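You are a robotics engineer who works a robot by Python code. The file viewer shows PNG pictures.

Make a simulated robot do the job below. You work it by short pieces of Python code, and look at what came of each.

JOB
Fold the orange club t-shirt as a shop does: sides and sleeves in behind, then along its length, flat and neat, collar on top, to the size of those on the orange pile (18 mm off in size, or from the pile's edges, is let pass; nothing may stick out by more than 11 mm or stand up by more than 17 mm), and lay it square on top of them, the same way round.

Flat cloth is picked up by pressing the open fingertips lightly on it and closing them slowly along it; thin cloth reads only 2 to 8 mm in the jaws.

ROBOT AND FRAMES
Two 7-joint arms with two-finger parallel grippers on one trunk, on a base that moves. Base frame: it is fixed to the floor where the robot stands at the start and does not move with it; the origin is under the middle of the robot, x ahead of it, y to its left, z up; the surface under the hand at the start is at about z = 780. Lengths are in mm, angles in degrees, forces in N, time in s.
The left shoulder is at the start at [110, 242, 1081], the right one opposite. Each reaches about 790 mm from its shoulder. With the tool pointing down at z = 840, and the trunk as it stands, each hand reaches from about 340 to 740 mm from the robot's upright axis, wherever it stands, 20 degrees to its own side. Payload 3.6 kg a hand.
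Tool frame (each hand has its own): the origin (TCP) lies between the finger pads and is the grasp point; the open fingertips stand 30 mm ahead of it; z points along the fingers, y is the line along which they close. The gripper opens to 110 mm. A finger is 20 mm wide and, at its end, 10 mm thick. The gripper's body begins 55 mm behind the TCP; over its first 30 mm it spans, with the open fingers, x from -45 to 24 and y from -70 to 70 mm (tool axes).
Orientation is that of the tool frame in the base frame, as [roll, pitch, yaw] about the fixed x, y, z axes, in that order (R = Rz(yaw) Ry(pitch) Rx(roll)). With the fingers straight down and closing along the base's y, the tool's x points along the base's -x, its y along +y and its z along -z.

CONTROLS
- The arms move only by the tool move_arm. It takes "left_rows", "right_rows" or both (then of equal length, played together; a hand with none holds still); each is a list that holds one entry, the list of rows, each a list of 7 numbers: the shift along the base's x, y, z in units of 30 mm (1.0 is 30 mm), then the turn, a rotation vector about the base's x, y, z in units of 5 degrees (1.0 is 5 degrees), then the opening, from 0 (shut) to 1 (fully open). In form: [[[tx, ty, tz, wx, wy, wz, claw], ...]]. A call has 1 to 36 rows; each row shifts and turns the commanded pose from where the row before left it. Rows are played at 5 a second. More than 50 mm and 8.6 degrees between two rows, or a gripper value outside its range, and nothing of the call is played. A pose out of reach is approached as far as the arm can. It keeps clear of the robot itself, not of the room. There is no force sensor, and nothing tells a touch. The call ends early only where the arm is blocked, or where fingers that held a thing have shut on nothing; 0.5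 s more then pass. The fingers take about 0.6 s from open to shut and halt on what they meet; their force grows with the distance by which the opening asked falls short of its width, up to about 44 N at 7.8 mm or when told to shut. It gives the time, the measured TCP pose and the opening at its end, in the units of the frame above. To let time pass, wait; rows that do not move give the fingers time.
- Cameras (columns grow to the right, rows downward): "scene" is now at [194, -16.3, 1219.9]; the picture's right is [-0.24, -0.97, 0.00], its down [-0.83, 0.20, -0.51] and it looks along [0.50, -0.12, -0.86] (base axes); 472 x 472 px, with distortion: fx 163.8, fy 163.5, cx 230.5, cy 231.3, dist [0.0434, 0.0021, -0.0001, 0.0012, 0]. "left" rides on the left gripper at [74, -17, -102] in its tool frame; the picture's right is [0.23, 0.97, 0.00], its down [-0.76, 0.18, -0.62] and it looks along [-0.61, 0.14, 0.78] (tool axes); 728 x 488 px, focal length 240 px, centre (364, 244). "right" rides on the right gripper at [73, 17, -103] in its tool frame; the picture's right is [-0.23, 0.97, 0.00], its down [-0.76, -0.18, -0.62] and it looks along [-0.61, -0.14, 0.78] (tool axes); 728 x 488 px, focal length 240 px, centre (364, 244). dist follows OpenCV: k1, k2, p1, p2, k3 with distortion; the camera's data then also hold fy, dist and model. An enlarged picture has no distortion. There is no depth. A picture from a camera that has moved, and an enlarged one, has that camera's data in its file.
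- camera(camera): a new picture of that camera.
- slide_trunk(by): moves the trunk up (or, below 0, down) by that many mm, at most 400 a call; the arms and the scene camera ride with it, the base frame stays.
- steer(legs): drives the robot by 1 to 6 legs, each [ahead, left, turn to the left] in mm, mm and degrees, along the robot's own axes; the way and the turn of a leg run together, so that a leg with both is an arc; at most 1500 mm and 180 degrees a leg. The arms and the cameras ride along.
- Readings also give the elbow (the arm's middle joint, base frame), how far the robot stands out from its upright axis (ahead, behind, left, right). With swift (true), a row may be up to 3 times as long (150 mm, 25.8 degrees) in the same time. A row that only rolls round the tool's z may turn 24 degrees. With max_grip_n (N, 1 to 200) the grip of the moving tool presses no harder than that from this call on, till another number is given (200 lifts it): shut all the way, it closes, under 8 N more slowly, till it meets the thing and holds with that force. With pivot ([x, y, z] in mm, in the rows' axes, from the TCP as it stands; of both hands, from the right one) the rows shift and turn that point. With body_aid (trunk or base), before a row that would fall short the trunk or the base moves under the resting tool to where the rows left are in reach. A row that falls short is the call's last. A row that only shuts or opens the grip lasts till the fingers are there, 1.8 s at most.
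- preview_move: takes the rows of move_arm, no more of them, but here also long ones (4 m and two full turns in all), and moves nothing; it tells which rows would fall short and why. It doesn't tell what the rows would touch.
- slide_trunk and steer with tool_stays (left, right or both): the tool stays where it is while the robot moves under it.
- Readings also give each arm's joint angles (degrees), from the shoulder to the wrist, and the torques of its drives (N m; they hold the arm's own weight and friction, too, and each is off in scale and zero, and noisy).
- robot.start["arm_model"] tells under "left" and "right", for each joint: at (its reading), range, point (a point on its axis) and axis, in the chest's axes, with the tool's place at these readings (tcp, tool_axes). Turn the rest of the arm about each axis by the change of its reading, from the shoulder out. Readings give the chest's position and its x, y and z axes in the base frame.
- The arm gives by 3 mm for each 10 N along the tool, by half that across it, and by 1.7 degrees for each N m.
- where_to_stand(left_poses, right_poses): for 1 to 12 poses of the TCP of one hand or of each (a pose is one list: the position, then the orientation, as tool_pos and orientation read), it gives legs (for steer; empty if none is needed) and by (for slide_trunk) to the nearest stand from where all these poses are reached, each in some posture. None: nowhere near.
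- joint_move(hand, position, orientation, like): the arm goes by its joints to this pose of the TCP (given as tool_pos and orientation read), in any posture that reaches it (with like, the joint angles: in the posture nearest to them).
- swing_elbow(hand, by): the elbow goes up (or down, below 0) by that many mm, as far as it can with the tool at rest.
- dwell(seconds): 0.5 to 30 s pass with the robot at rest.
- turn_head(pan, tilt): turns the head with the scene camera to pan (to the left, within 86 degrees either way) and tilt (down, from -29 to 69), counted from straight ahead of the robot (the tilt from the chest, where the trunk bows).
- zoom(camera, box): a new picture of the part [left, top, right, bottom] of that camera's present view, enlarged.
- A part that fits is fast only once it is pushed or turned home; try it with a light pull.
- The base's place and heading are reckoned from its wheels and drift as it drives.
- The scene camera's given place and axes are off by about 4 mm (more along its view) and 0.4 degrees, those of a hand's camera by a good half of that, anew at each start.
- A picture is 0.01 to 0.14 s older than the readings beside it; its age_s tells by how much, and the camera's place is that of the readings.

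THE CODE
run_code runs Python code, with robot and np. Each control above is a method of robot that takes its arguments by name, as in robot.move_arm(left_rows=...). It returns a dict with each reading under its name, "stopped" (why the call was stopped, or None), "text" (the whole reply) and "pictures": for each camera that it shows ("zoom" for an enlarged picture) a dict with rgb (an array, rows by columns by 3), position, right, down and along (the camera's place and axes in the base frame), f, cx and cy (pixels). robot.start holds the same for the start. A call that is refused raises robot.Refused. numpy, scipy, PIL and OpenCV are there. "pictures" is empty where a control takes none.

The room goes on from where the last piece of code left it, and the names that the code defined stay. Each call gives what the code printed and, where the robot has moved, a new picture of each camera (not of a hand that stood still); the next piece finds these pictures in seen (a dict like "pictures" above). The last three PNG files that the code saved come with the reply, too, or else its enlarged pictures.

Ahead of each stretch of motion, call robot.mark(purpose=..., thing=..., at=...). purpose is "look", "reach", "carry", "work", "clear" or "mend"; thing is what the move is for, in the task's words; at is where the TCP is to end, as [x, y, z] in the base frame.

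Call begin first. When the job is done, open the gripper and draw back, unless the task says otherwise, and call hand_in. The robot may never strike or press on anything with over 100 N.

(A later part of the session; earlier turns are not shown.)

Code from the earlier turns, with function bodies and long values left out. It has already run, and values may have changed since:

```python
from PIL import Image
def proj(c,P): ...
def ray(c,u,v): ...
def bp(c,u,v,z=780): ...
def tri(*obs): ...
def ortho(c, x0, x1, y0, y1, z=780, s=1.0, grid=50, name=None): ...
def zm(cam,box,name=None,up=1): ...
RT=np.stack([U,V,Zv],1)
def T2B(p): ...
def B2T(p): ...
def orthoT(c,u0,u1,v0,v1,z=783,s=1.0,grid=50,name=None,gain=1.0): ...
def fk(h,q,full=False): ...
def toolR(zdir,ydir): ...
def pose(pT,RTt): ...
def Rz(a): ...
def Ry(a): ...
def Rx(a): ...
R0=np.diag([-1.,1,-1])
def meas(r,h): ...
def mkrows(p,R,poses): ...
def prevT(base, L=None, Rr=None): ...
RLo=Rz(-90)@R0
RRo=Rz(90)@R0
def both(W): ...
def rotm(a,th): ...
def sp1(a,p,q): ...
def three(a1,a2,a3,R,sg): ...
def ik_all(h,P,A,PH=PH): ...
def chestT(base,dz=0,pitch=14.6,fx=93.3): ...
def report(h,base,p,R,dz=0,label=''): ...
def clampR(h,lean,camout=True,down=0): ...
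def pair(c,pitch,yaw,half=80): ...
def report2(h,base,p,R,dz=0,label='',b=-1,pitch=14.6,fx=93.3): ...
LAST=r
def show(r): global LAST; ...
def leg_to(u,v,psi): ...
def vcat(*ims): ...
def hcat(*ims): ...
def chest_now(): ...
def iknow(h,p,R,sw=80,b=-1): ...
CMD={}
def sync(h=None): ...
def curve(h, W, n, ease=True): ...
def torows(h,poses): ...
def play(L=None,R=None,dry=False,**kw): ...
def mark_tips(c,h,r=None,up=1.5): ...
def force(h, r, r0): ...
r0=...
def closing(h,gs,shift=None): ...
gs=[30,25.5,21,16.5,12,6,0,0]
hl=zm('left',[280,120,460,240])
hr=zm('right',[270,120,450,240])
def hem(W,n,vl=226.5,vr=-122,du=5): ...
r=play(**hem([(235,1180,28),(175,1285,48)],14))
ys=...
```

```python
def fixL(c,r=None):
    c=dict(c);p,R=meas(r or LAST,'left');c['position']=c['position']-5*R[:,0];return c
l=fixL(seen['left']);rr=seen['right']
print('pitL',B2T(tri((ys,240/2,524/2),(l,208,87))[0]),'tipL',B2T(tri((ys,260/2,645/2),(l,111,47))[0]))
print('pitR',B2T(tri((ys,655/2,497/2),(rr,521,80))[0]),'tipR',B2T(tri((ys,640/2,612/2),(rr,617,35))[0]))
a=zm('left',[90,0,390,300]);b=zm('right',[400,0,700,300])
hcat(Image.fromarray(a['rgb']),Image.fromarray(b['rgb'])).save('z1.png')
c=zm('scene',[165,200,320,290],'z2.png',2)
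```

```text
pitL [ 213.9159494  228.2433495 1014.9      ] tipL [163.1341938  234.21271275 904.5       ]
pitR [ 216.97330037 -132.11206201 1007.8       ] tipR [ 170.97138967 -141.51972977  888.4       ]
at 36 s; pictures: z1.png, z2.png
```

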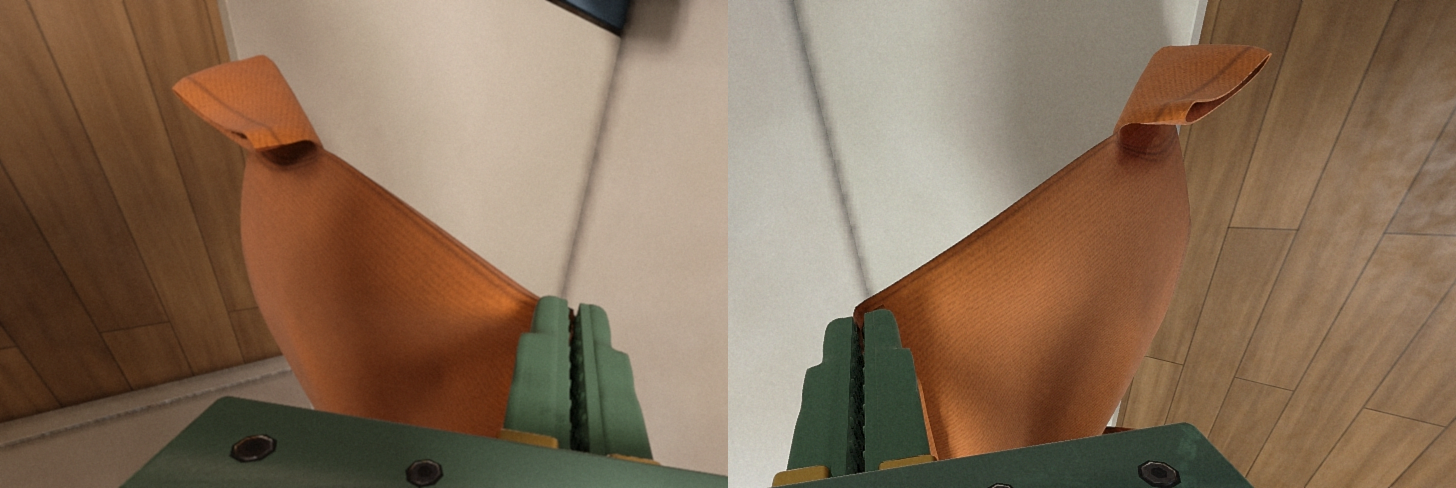

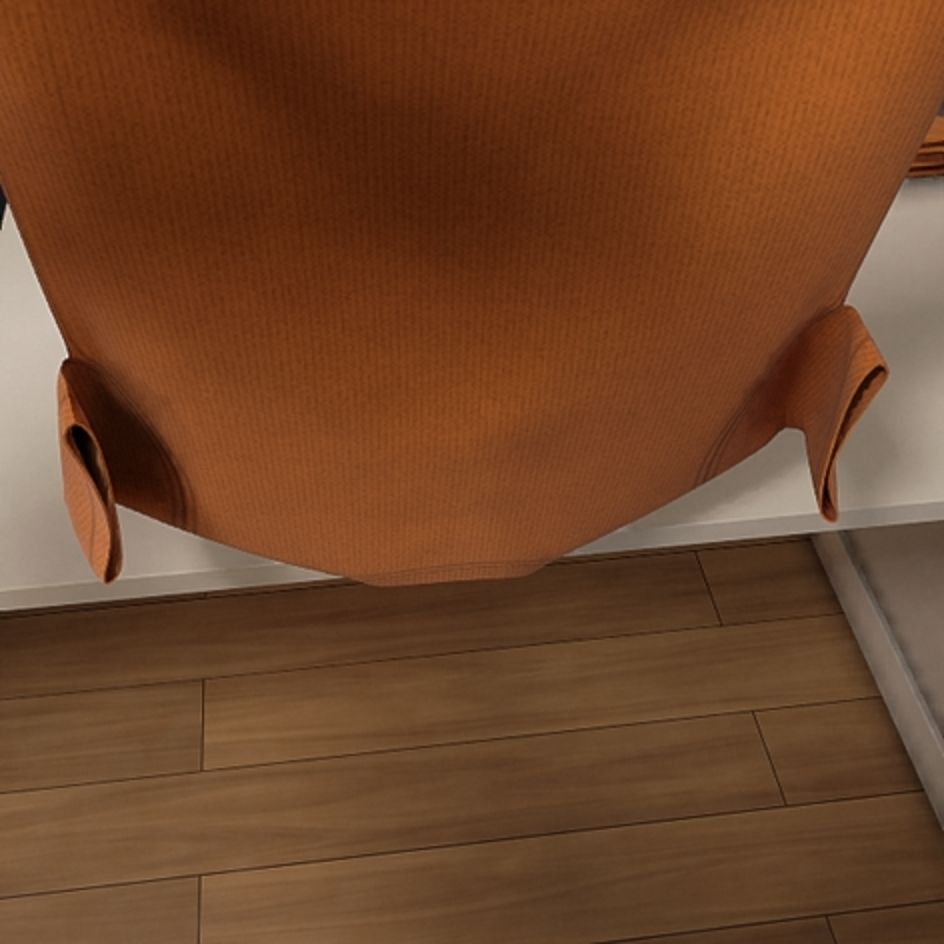

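```python
robot.mark(purpose='work',thing='orange t-shirt (lay it face down)',at=list(T2B([680,226,815])))
r=play(**hem([(172,1220,40),(185,1070,20)],12,vl=225.5,vr=-121))
def drive(legs,**kw):
    b0=LAST['robot x, y, heading']
    r=robot.steer(legs=legs,**kw);show(r)
    b1=r['robot x, y, heading']
    for h in ('left','right'):
        if kw.get('tool_stays') in (h,'both'): continue
        M=Rz(b1[2]-b0[2]);p=T2B(CMD[h][0])-[b0[0],b0[1],0]
        CMD[h][0]=B2T(M@p+[b1[0],b1[1],0]);CMD[h][1]=M@CMD[h][1]
        print(' err',h,(B2T(r[h+'_tool_pos'])-CMD[h][0]).round(1))
    return r
if r:
    ys0=zm('scene',[100,100,400,400],'z1.png',2)
    r=drive([leg_to(-18,126,-0.4)])
    ys=zm('scene',[80,100,420,440],'z2.png',2)
```

```text
t 38.7 stopped None
left T [ 184.9  226.3 1071.1] z [ 0.34  0.   -0.94] x [-0.  1.  0.] g 2.6 q [108.2, 33.7, -87.1, 122.8, 118.3, -113.0, 36.1] el [  89.  513. 1232.]
right T [ 189.4 -120.3 1070. ] z [ 0.34  0.   -0.94] x [ 0. -1. -0.] g 2.6 q [99.9, 60.0, -77.8, 128.2, 117.4, -112.7, 13.8] el [  -5. -374. 1195.]
base T [-254.4  127.9] -0.4 chest [-202.4  123.9 1186.6] pitch -8.5 out [480.0, 300.0, 450.0, 560.0]
 err left [-0.1  0.8  1.1] [0.1 0.  0.1] tq [12.6, -0.93, 7.37, -0.97, -0.36, -0.24, 0.0]
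 err right [-0.6  0.7  0. ] [0.2 0.1 0. ] tq [11.8, -0.21, 6.25, -1.22, -0.24, -0.17, -0.01]
t 42.3 stopped None
left T [ 422.   222.7 1071.1] z [ 0.34  0.   -0.94] x [0. 1. 0.] g 2.6 q [108.2, 33.7, -87.1, 122.8, 118.3, -113.0, 36.1] el [ 328.  511. 1232.]
right T [ 424.5 -124.3 1069.9] z [ 0.34  0.   -0.94] x [-0.01 -1.   -0.  ] g 2.6 q [99.9, 59.9, -77.8, 128.1, 117.4, -112.7, 13.7] el [ 228. -377. 1195.]
base T [-21.3 122.6] -0.6 chest [  33.6  122.3 1186.5] pitch -8.5 out [480.0, 320.0, 450.0, 560.0]
 err left [3.6 4.  1.1]
 err right [ 2.3  3.5 -0.1]
at 43 s; pictures: scene, right, left, z1.png, z2.png
```

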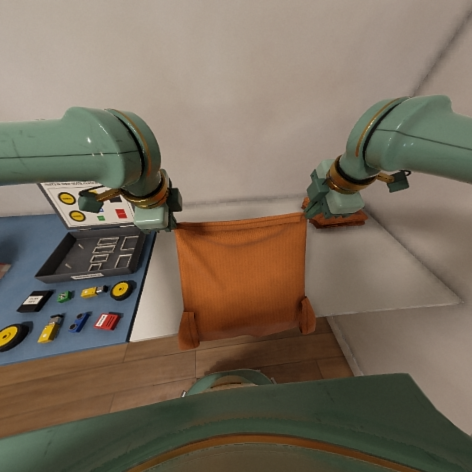

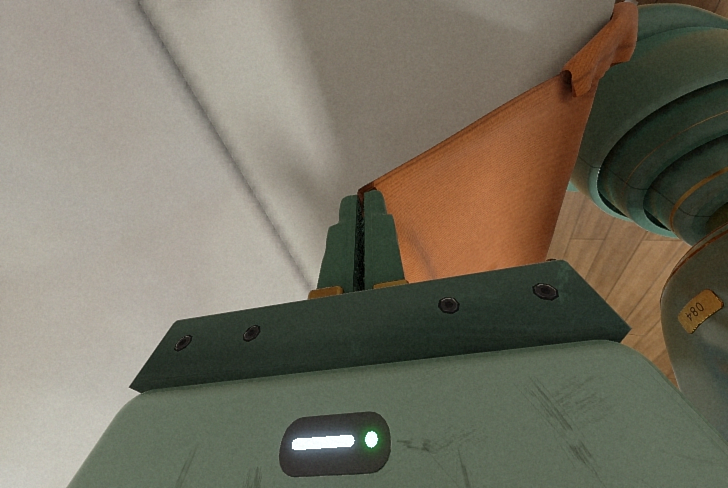

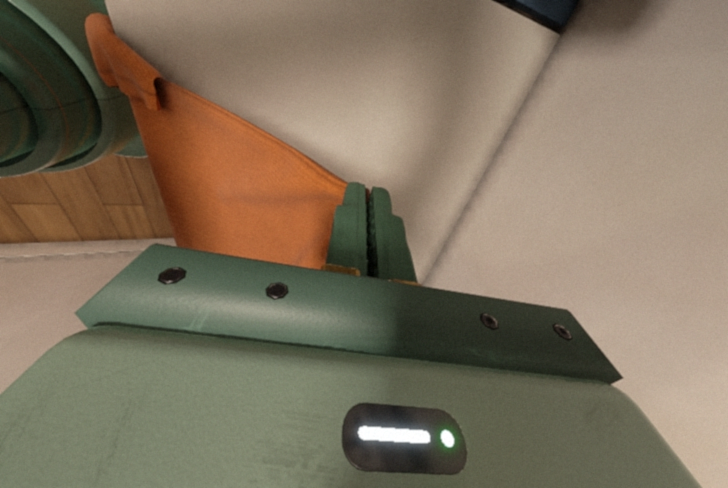

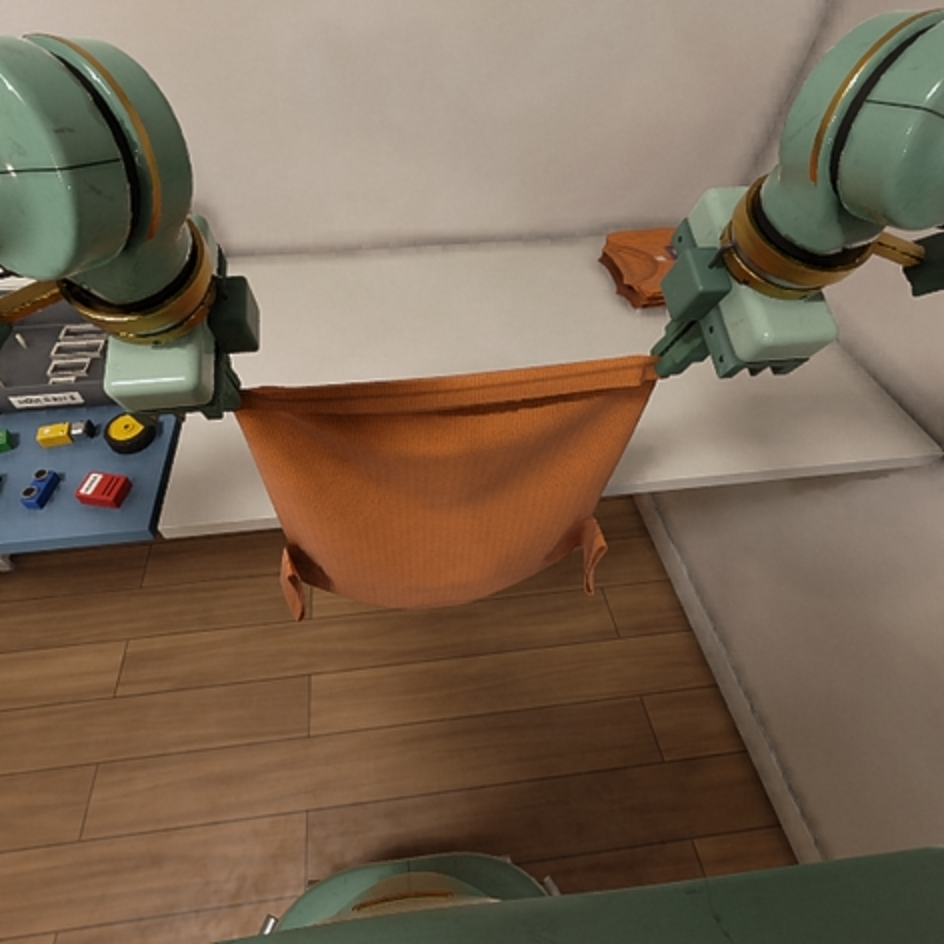

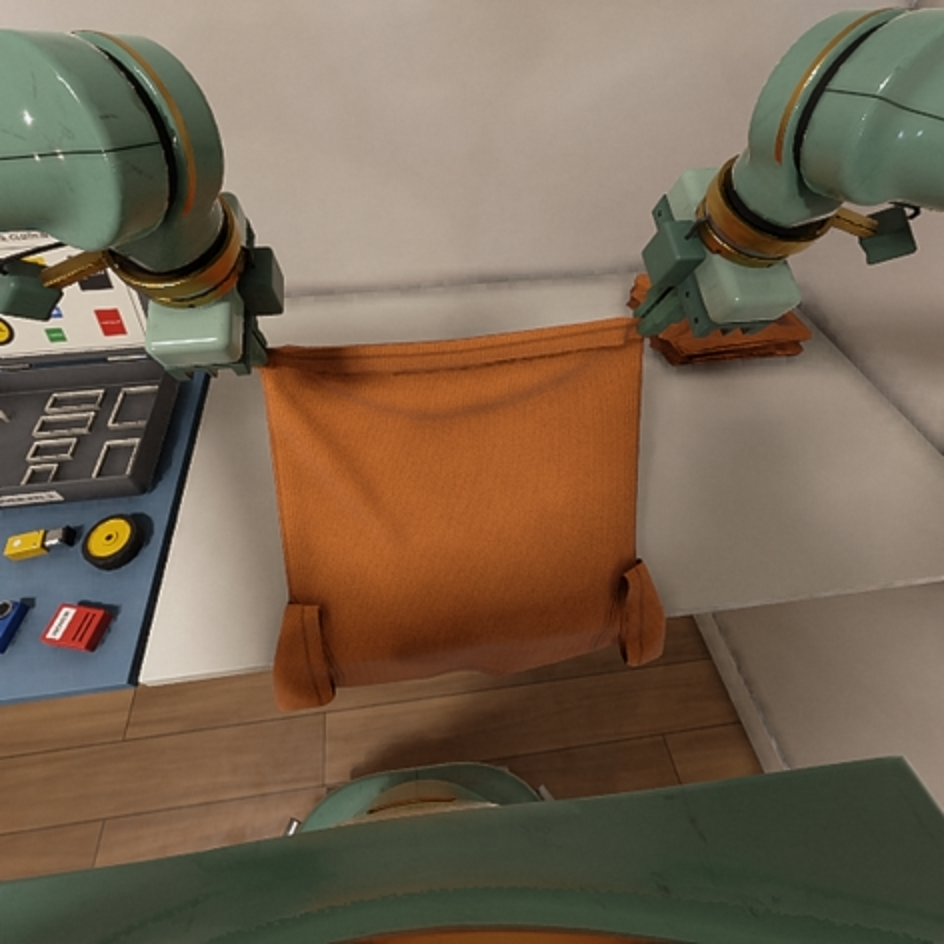

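```python
def resync(errs={'left':[0,0.8,1.4],'right':[-0.2,0.6,0.1]}):
    for h in ('left','right'):
        p,R=meas(LAST,h);CMD[h][0]=B2T(p)-errs[h];CMD[h][1]=RT.T@R
resync()
def hitv(c,u,v,vv):
    d=B2T(ray(c,u,v));p=B2T(c['position']);return (p+d*(vv-p[1])/d[1]).round()
rr=seen['right']
for px in [(690,247),(665,280),(661,310),(672,370),(695,415),(600,200),(640,228),(580,160),(640,5)]:
    print(px,hitv(rr,*px,122),hitv(rr,*px,60))
print(B2T(rr['position']))
S3=dict(seen)
orthoT(seen['scene'],150,900,-700,450,z=780,s=0.9,name='o1.png',gain=1.2)
```

```text
(690, 247) [ 84. 122. 775.] [140.  60. 850.]
(665, 280) [135. 122. 844.] [181.  60. 906.]
(661, 310) [158. 122. 895.] [200.  60. 947.]
(672, 370) [178. 122. 972.] [ 216.   60. 1009.]
(695, 415) [ 179.  122. 1013.] [ 217.   60. 1041.]
(600, 200) [147. 122. 643.] [191.  60. 743.]
(640, 228) [121. 122. 731.] [170.  60. 814.]
(580, 160) [135. 122. 459.] [181.  60. 595.]
(640, 5) [-1279.   122. -3446.] [ -958.    60. -2552.]
[ 372.7289479  -197.24376136 1159.6       ]
at 43 s; pictures: o1.png
```

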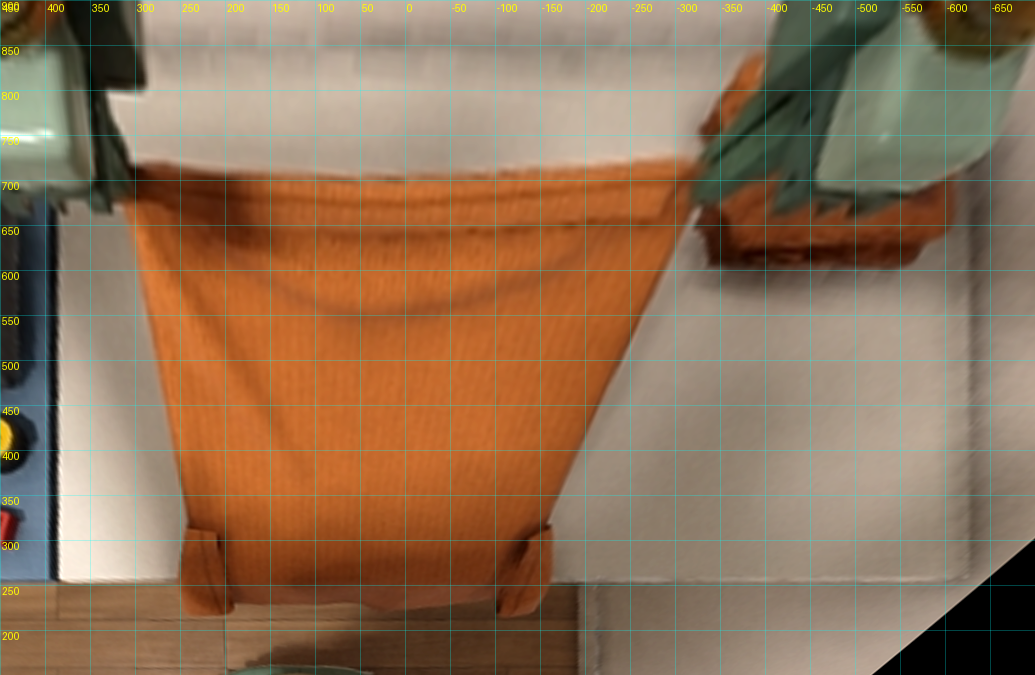

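```python
def chestT(base,dz=0,pitch=None,fx=None):
    pitch=14.6-0.061*dz;fx=93.3-0.39*dz
    M=Rz(base[2]);return np.array([base[0],base[1],0])+M@np.array([fx,0,1086.1+dz]),M@Ry(pitch)
RF=Rz(180)@R0
for dz,base in [(100,(30,122,0)),(100,(30,122,-10)),(100,(40,160,-15)),(0,(-21,122,0))]:
    print('side dz',dz,base)
    for t,z,ln in [(165,810,12),(100,880,20),(35,815,25)]:
        report2('left',base,[685,50+t,z],Rx(-8*(ln>15))@Ry(-ln)@R0,dz,'far')
    for t,z in [(260,810),(100,960),(-55,815)]:
        report2('right',base,[325,50+t,z],RF,dz,'near')
    report2('left',base,[663,222,815],Ry(-10)@RLo,dz,'lay');report2('right',base,[663,-124,815],Ry(-10)@RRo,dz,'lay')
```

```text
side dz 100 (30, 122, 0)
far l [685 215 810] D=593 sw -21..147 [77, 1, -80, 33, 86, -79, 57] el [ 395.  339. 1072.]
far l [685 150 880] D=564 sw 0..150 [80, 5, -79, 53, 82, -79, 72] el [ 402.  363. 1088.]
far l [685  85 815] D=596 sw 21..147 [75, -12, -81, 29, 70, -62, 66] el [ 379.  272. 1066.]
near r [325 310 810] D=517 none
near r [325 150 960] D=351 sw 75..180 [73, 5, -77, 120, 129, -144, -14] el [ 390. -116. 1056.]
near r [325  -5 815] D=307 sw 42..141 [57, 39, -87, 130, 87, -113, -53] el [ 299. -293. 1010.]
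lay l [663 222 815] D=575 sw -15..147 [76, 8, -80, 47, 87, -85, -25] el [ 394.  377. 1067.]
lay r [ 663 -124  815] D=557 sw -30..138 [75, 27, -80, 57, 91, -82, -36] el [ 372. -236. 1072.]
side dz 100 (30, 122, -10)
far l [685 215 810] D=551 sw -30..141 [74, 24, -80, 59, 85, -83, 72] el [ 430.  396. 1064.]
far l [685 150 880] D=522 sw -18..144 [78, 24, -79, 72, 82, -82, 84] el [ 437.  398. 1084.]
far l [685  85 815] D=555 sw -12..147 [72, 11, -81, 58, 67, -71, 85] el [ 427.  329. 1050.]
near r [325 310 810] D=544 none
near r [325 150 960] D=386 sw 75..168 [73, -5, -79, 112, 127, -144, -23] el [ 347. -123. 1058.]
near r [325  -5 815] D=342 sw 42..150 [60, 28, -88, 122, 91, -115, -60] el [ 262. -288. 1004.]
lay l [663 222 815] D=533 sw -30..141 [73, 27, -80, 67, 87, -87, -13] el [ 425.  417. 1064.]
lay r [ 663 -124  815] D=598 sw -30..144 [78, 3, -80, 26, 93, -78, -53] el [ 354. -165. 1081.]
side dz 100 (40, 160, -15)
far l [685 215 810] D=532 sw -30..141 [72, 28, -80, 67, 84, -86, 81] el [ 457.  425. 1061.]
far l [685 150 880] D=505 sw -18..141 [77, 28, -79, 78, 81, -85, 92] el [ 467.  419. 1082.]
far l [685  85 815] D=544 sw -12..147 [72, 14, -81, 63, 65, -74, 93] el [ 455.  349. 1048.]
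near r [325 310 810] D=522 none
near r [325 150 960] D=369 sw 75..171 [73, -3, -79, 116, 129, -145, -25] el [ 332. -123. 1055.]
near r [325  -5 815] D=341 sw 42..147 [60, 31, -87, 123, 90, -114, -67] el [ 229. -278. 1007.]
lay l [663 222 815] D=514 sw -30..138 [72, 32, -79, 74, 87, -89, -5] el [ 454.  444. 1061.]
lay right OUT [ 663 -124  815] 610
side dz 0 (-21, 122, 0)
far l [685 215 810] D=580 sw -12..150 [91, 5, -76, 43, 93, -94, 65] el [ 397.  363. 1014.]
far l [685 150 880] D=562 sw 6..156 [94, 5, -73, 54, 90, -92, 76] el [ 401.  362. 1033.]
far l [685  85 815] D=581 sw 21..156 [88, -7, -75, 42, 75, -79, 74] el [ 387.  300. 1002.]
near r [325 310 810] D=496 none
near r [325 150 960] D=364 sw 90..180 [92, 1, -66, 117, 157, -158, 2] el [ 398.  -99. 1022.]
near r [325  -5 815] D=272 sw 69..153 [71, 38, -74, 138, 116, -133, -38] el [ 316. -287.  942.]
lay l [663 222 815] D=563 sw -9..150 [90, 10, -76, 53, 96, -100, -18] el [ 395.  391. 1010.]
lay r [ 663 -124  815] D=545 sw -30..138 [91, 30, -80, 62, 101, -95, -29] el [ 370. -249. 1020.]
at 43 s; pictures: none, as the robot has not moved
```

```python
r=play(**hem([(545,920,20),(610,845,22),(638,828,24)],16,vl=223,vr=-123.5,du=3))
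if r:
    ys=zm('scene',[110,150,370,410],'z2.png',2)
    orthoT(ys,150,750,-280,380,z=783,s=1.5,name='o1.png',gain=1.2)
```

```text
t 46.6 stopped None
left T [637.2 223.3 829.9] z [ 0.41 -0.   -0.91] x [ 0.  1. -0.] g 2.6 q [76.2, 13.5, -84.5, 57.9, 72.8, -73.6, -17.4] el [ 343.  406. 1069.]
right T [ 640.3 -122.5  828.4] z [ 0.41  0.01 -0.91] x [ 0.   -1.   -0.01] g 2.6 q [72.1, 29.2, -76.1, 62.6, 74.6, -70.1, -33.9] el [ 308. -249. 1063.]
base T [-21.5 122.6] -0.6 chest [  33.1  122.4 1186.8] pitch -8.5 out [690.0, 320.0, 360.0, 440.0]
 err left [-0.8  0.3  1.9] [-0.2 -0.2 -0.1] tq [16.96, -0.24, 6.05, 2.2, -0.31, -0.03, -0.02]
 err right [-0.7  1.   0.4] [ 0.3 -0.1  0.2] tq [17.39, 2.31, 5.76, 2.06, -0.3, 0.1, 0.03]
at 47 s; pictures: scene, right, left, z2.png, o1.png
```

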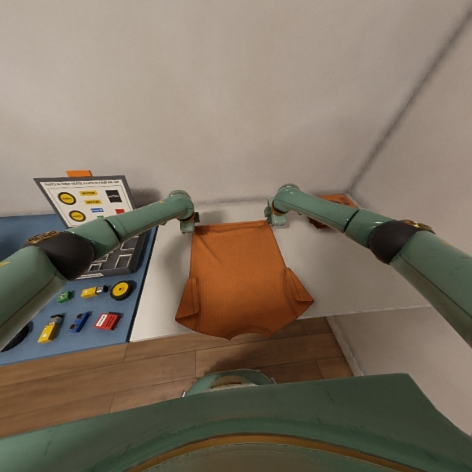

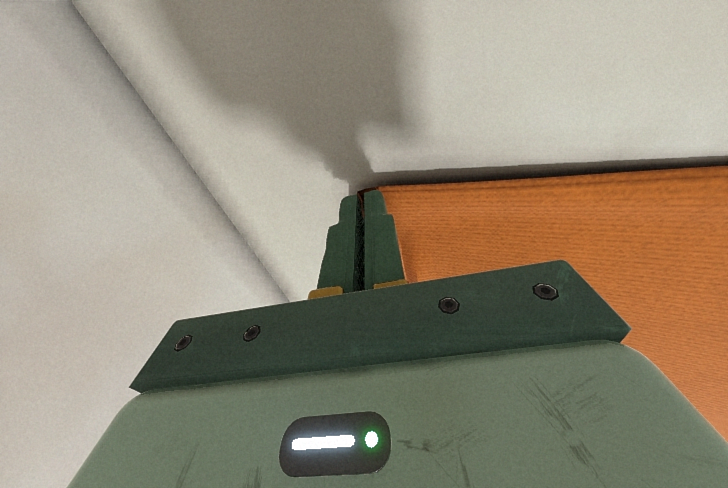

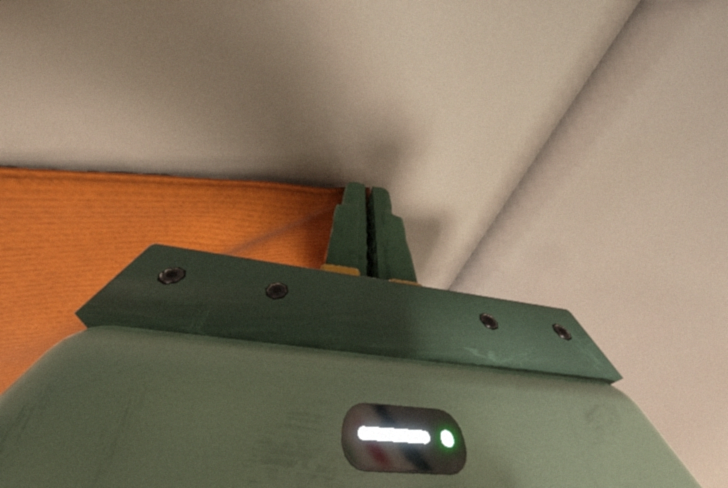

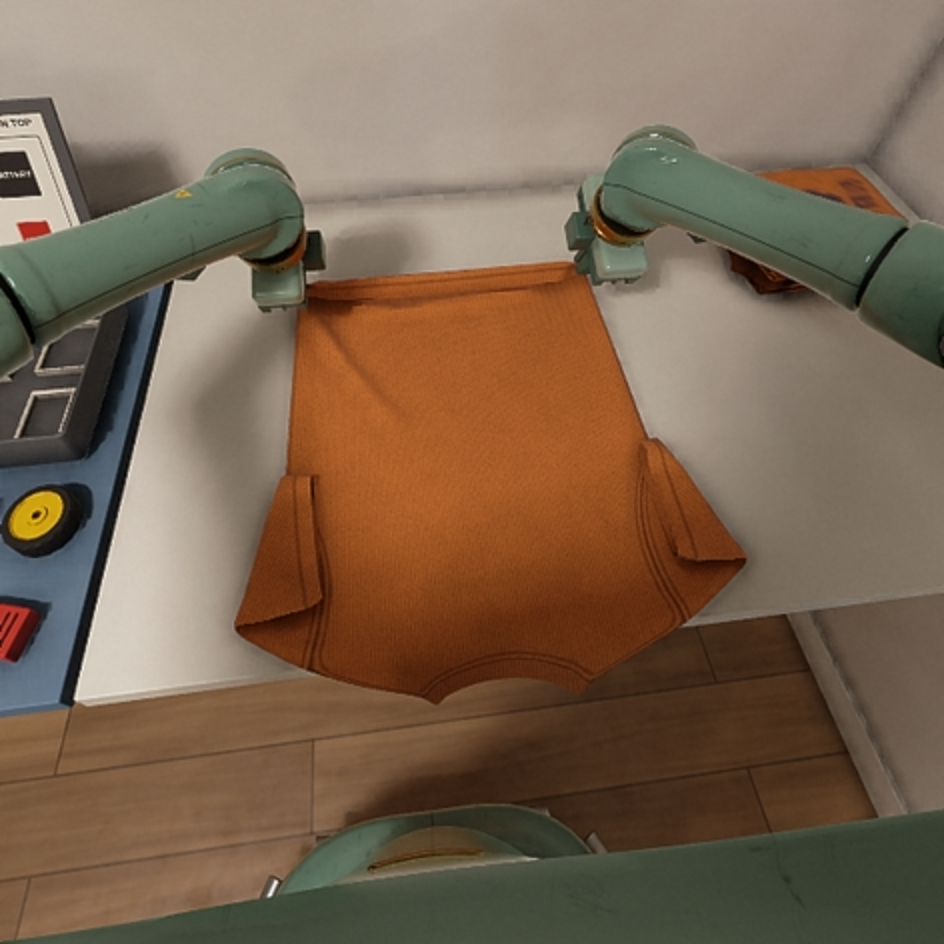

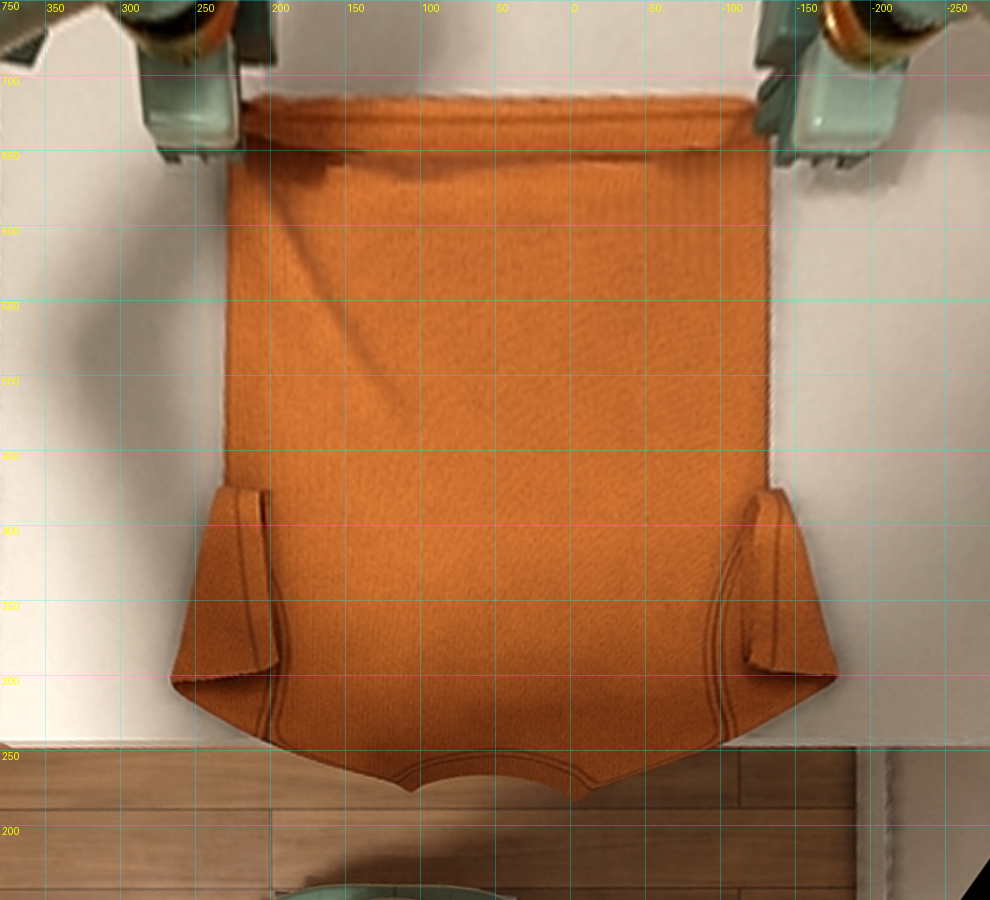

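```python
robot.mark(purpose='clear',thing='hem of the orange t-shirt',at=list(T2B([662,223,824])))
def hemg(W,n,vl=223,vr=-123.5,du=3):
    return dict(L=curve('left',[([w[0],vl,w[1]-1],Ry(-w[2])@RLo,w[3]/110)+tuple(w[4:]) for w in W],n,ease=False),R=curve('right',[([w[0]+du,vr,w[1]],Ry(-w[2])@RRo,w[3]/110)+tuple(w[4:]) for w in W],n,ease=False))
r=play(**hemg([(641,820,22,0,2),(650,823,22,20,4),(664,829,22,48,7)],7))
if r:
    ys=zm('scene',[110,150,370,410])
    orthoT(ys,150,750,-280,380,z=783,s=1.5,name='o1.png',gain=1.2)
```

```text
t 48.5 stopped None
left T [663.5 223.6 830. ] z [ 0.37 -0.   -0.93] x [ 0.01  1.   -0.  ] g 48.0 q [77.4, 6.0, -81.7, 40.8, 77.0, -71.4, -29.5] el [ 348.  365. 1075.]
right T [ 666.3 -122.7  829.2] z [ 0.37  0.   -0.93] x [-0. -1. -0.] g 48.2 q [74.4, 21.8, -74.4, 47.4, 78.6, -70.0, -43.1] el [ 326. -211. 1069.]
base T [-21.5 122.6] -0.6 chest [  33.1  122.5 1186.8] pitch -8.5 out [730.0, 320.0, 320.0, 400.0]
 err left [-0.5  0.6  2. ] [ 0.  -0.  -0.3] tq [17.13, -0.86, 4.18, 2.32, -0.35, 0.18, 0.01]
 err right [-0.7  0.8  0.2] [ 0.1 -0.  -0.1] tq [18.73, 0.91, 4.82, 2.02, -0.11, 0.19, 0.01]
at 49 s; pictures: scene, right, left, o1.png
```

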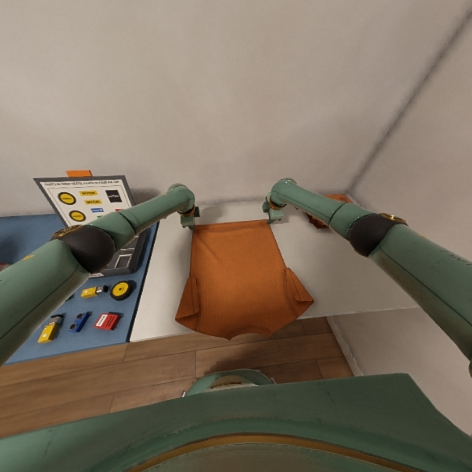

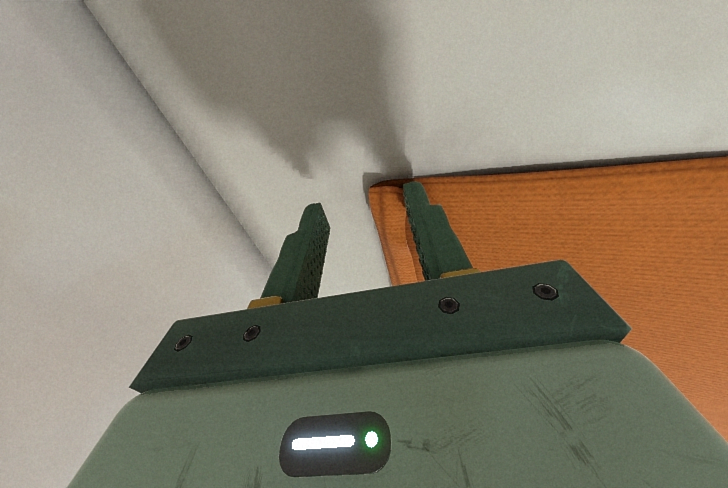

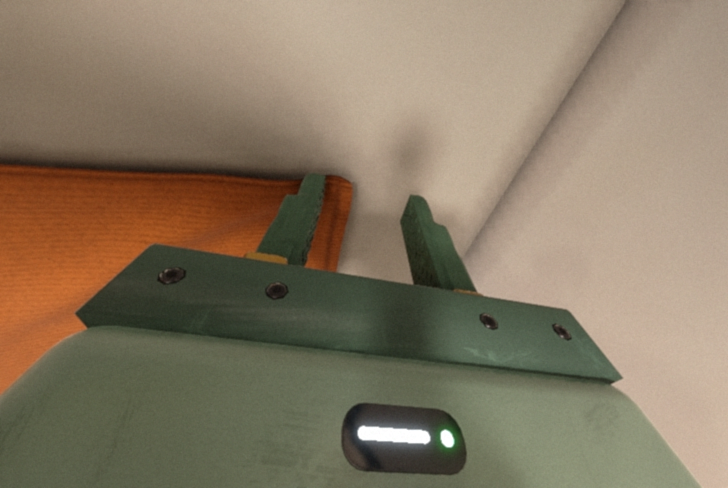

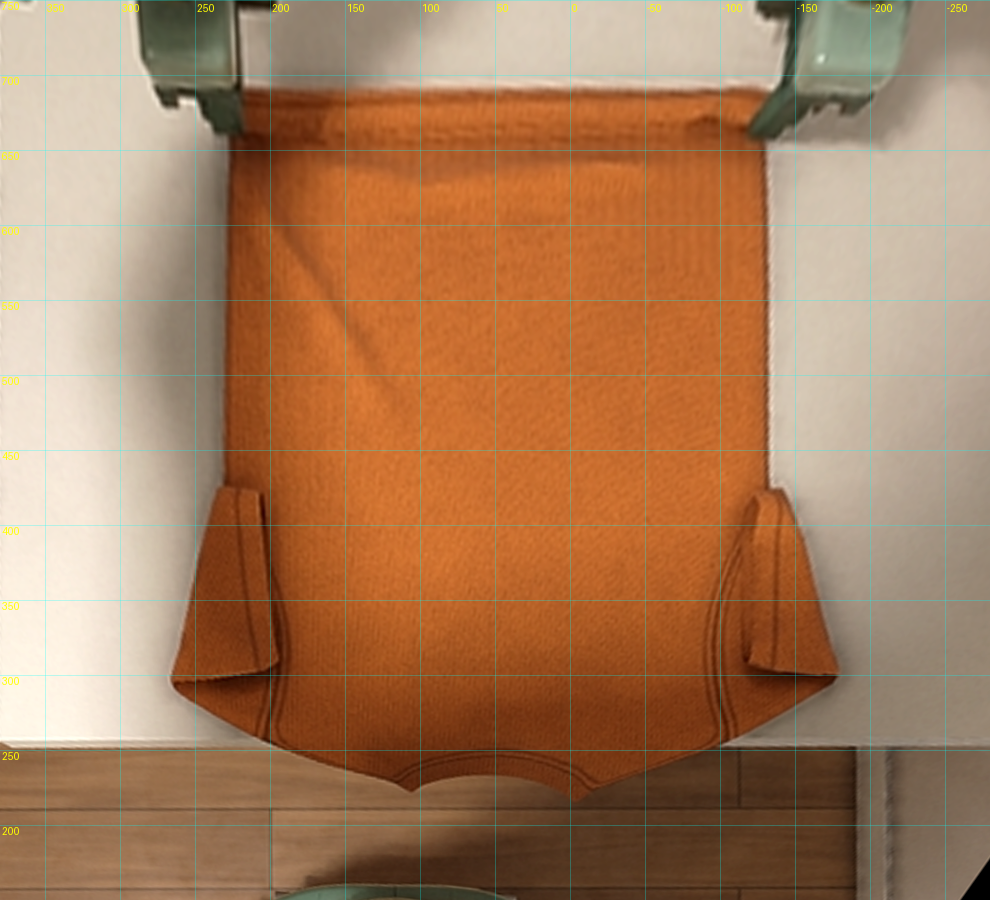

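```python
hl=zm('left',[240,140,450,280]);hr=zm('right',[290,140,500,280])
hcat(Image.fromarray(hl['rgb']),Image.fromarray(hr['rgb'])).save('z1.png')
ys=zm('scene',[180,185,290,295],'z2.png',2)
```

```text
at 49 s; pictures: z1.png, z2.png
```

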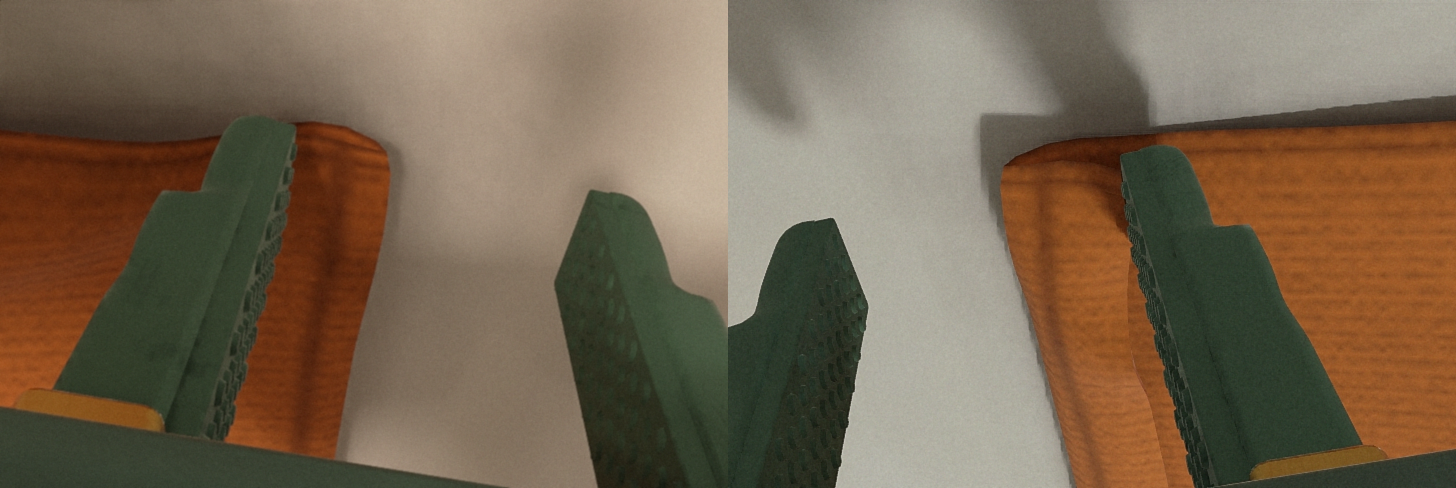

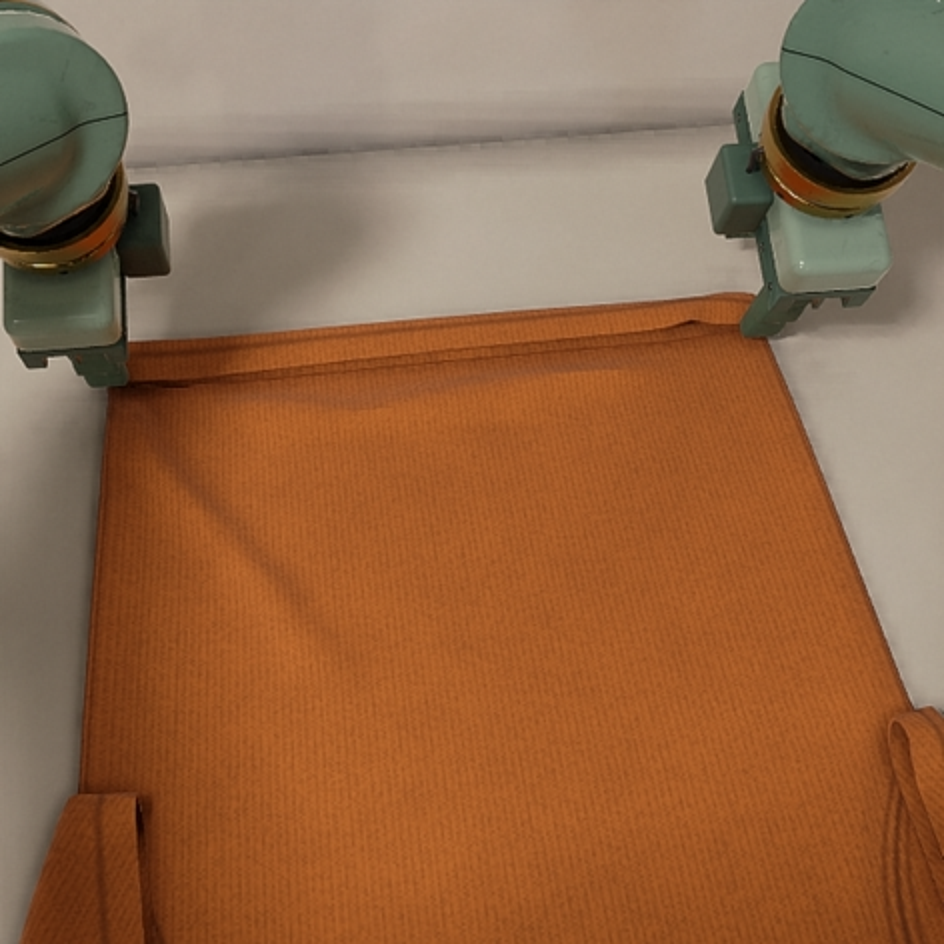

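```python
r=play(**hemg([(664,865,22,48,1)],4))
if r:
    ys=zm('scene',[110,150,370,410])
    orthoT(ys,150,750,-280,380,z=783,s=1.5,name='o1.png',gain=1.2)
    hl=zm('left',[200,100,470,280]);hr=zm('right',[270,100,540,280])
    hcat(Image.fromarray(hl['rgb']),Image.fromarray(hr['rgb'])).save('z1.png')
```

```text
t 49.8 stopped None
left T [663.5 224.4 865.4] z [ 0.37  0.   -0.93] x [0. 1. 0.] g 48.0 q [79.9, 8.8, -80.4, 47.4, 79.0, -77.6, -25.5] el [ 353.  381. 1089.]
right T [ 666.1 -122.7  865.3] z [ 0.37  0.   -0.93] x [-0. -1. -0.] g 48.2 q [76.8, 24.4, -73.4, 53.2, 80.6, -75.9, -39.1] el [ 327. -226. 1083.]
base T [-21.5 122.6] -0.6 chest [  33.1  122.5 1186.8] pitch -8.5 out [730.0, 320.0, 330.0, 420.0]
 err left [-0.5  1.4  1.4] [ 0.1 -0.  -0.2] tq [17.87, -1.4, 5.58, 1.98, -0.21, 0.08, -0.05]
 err right [-0.9  0.8  0.3] [ 0.1 -0.  -0.1] tq [19.0, 1.06, 5.36, 1.78, -0.06, 0.22, -0.02]
at 50 s; pictures: scene, right, left, o1.png, z1.png
```

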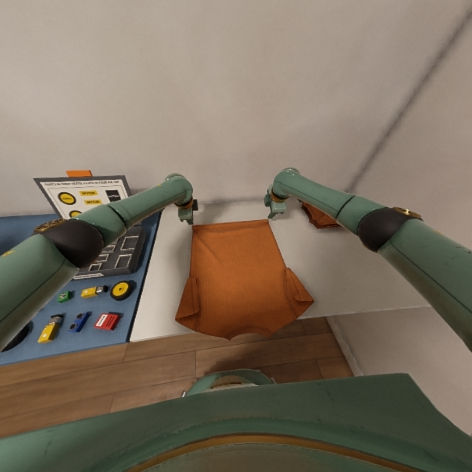

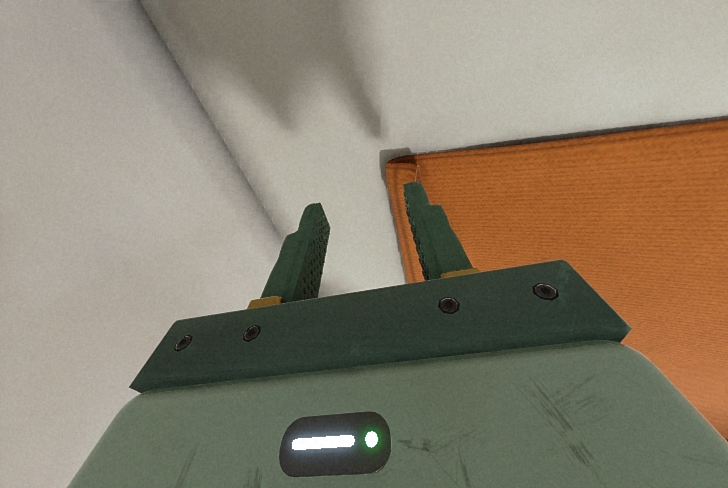

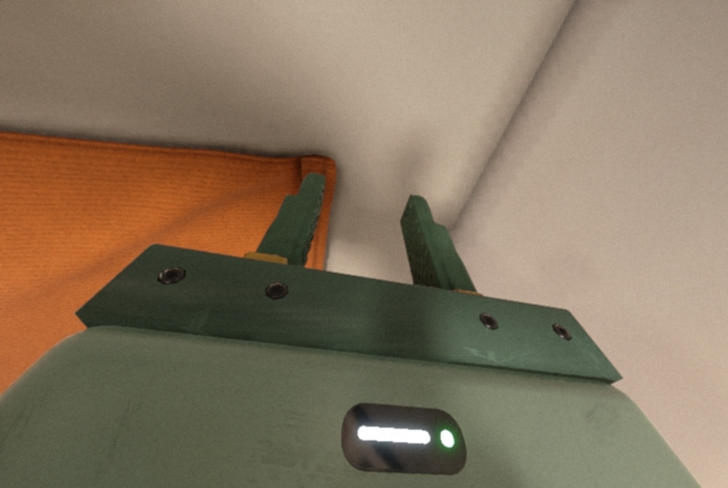

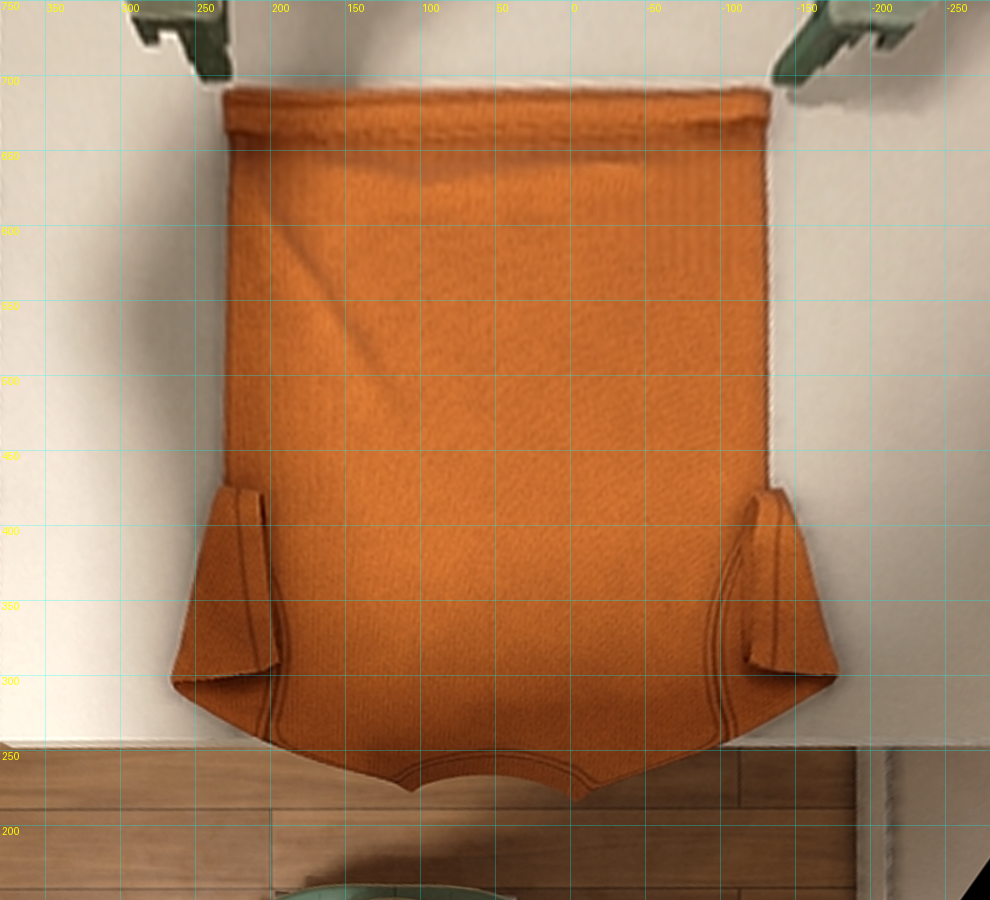

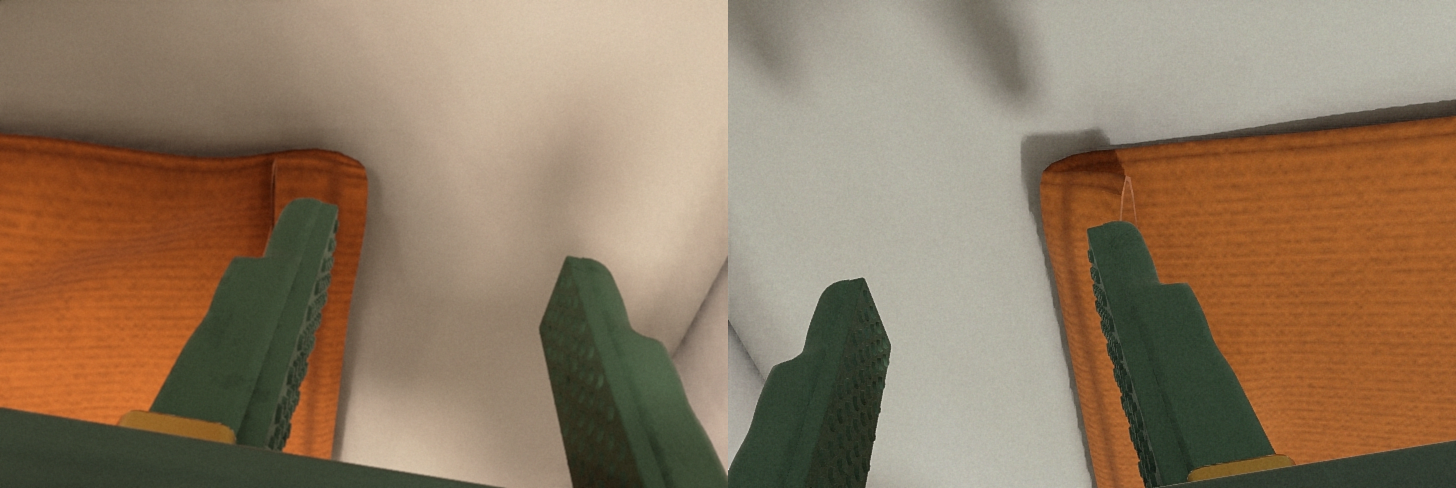

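```python
S4=dict(seen);L4=LAST
ya=zm('scene',[245,200,290,245]);yb=zm('scene',[175,205,220,250])
hcat(Image.fromarray(yb['rgb']).resize((708,708)),Image.fromarray(ya['rgb']).resize((708,708))).save('z1.png')
yc=zm('scene',[165,270,225,330]);yd=zm('scene',[262,258,322,318])
hcat(Image.fromarray(yc['rgb']).resize((708,708)),Image.fromarray(yd['rgb']).resize((708,708))).save('z2.png')
hr4=zm('right',[350,130,470,210],'z3.png',1.5)
```

```text
at 50 s; pictures: z1.png, z2.png, z3.png
```

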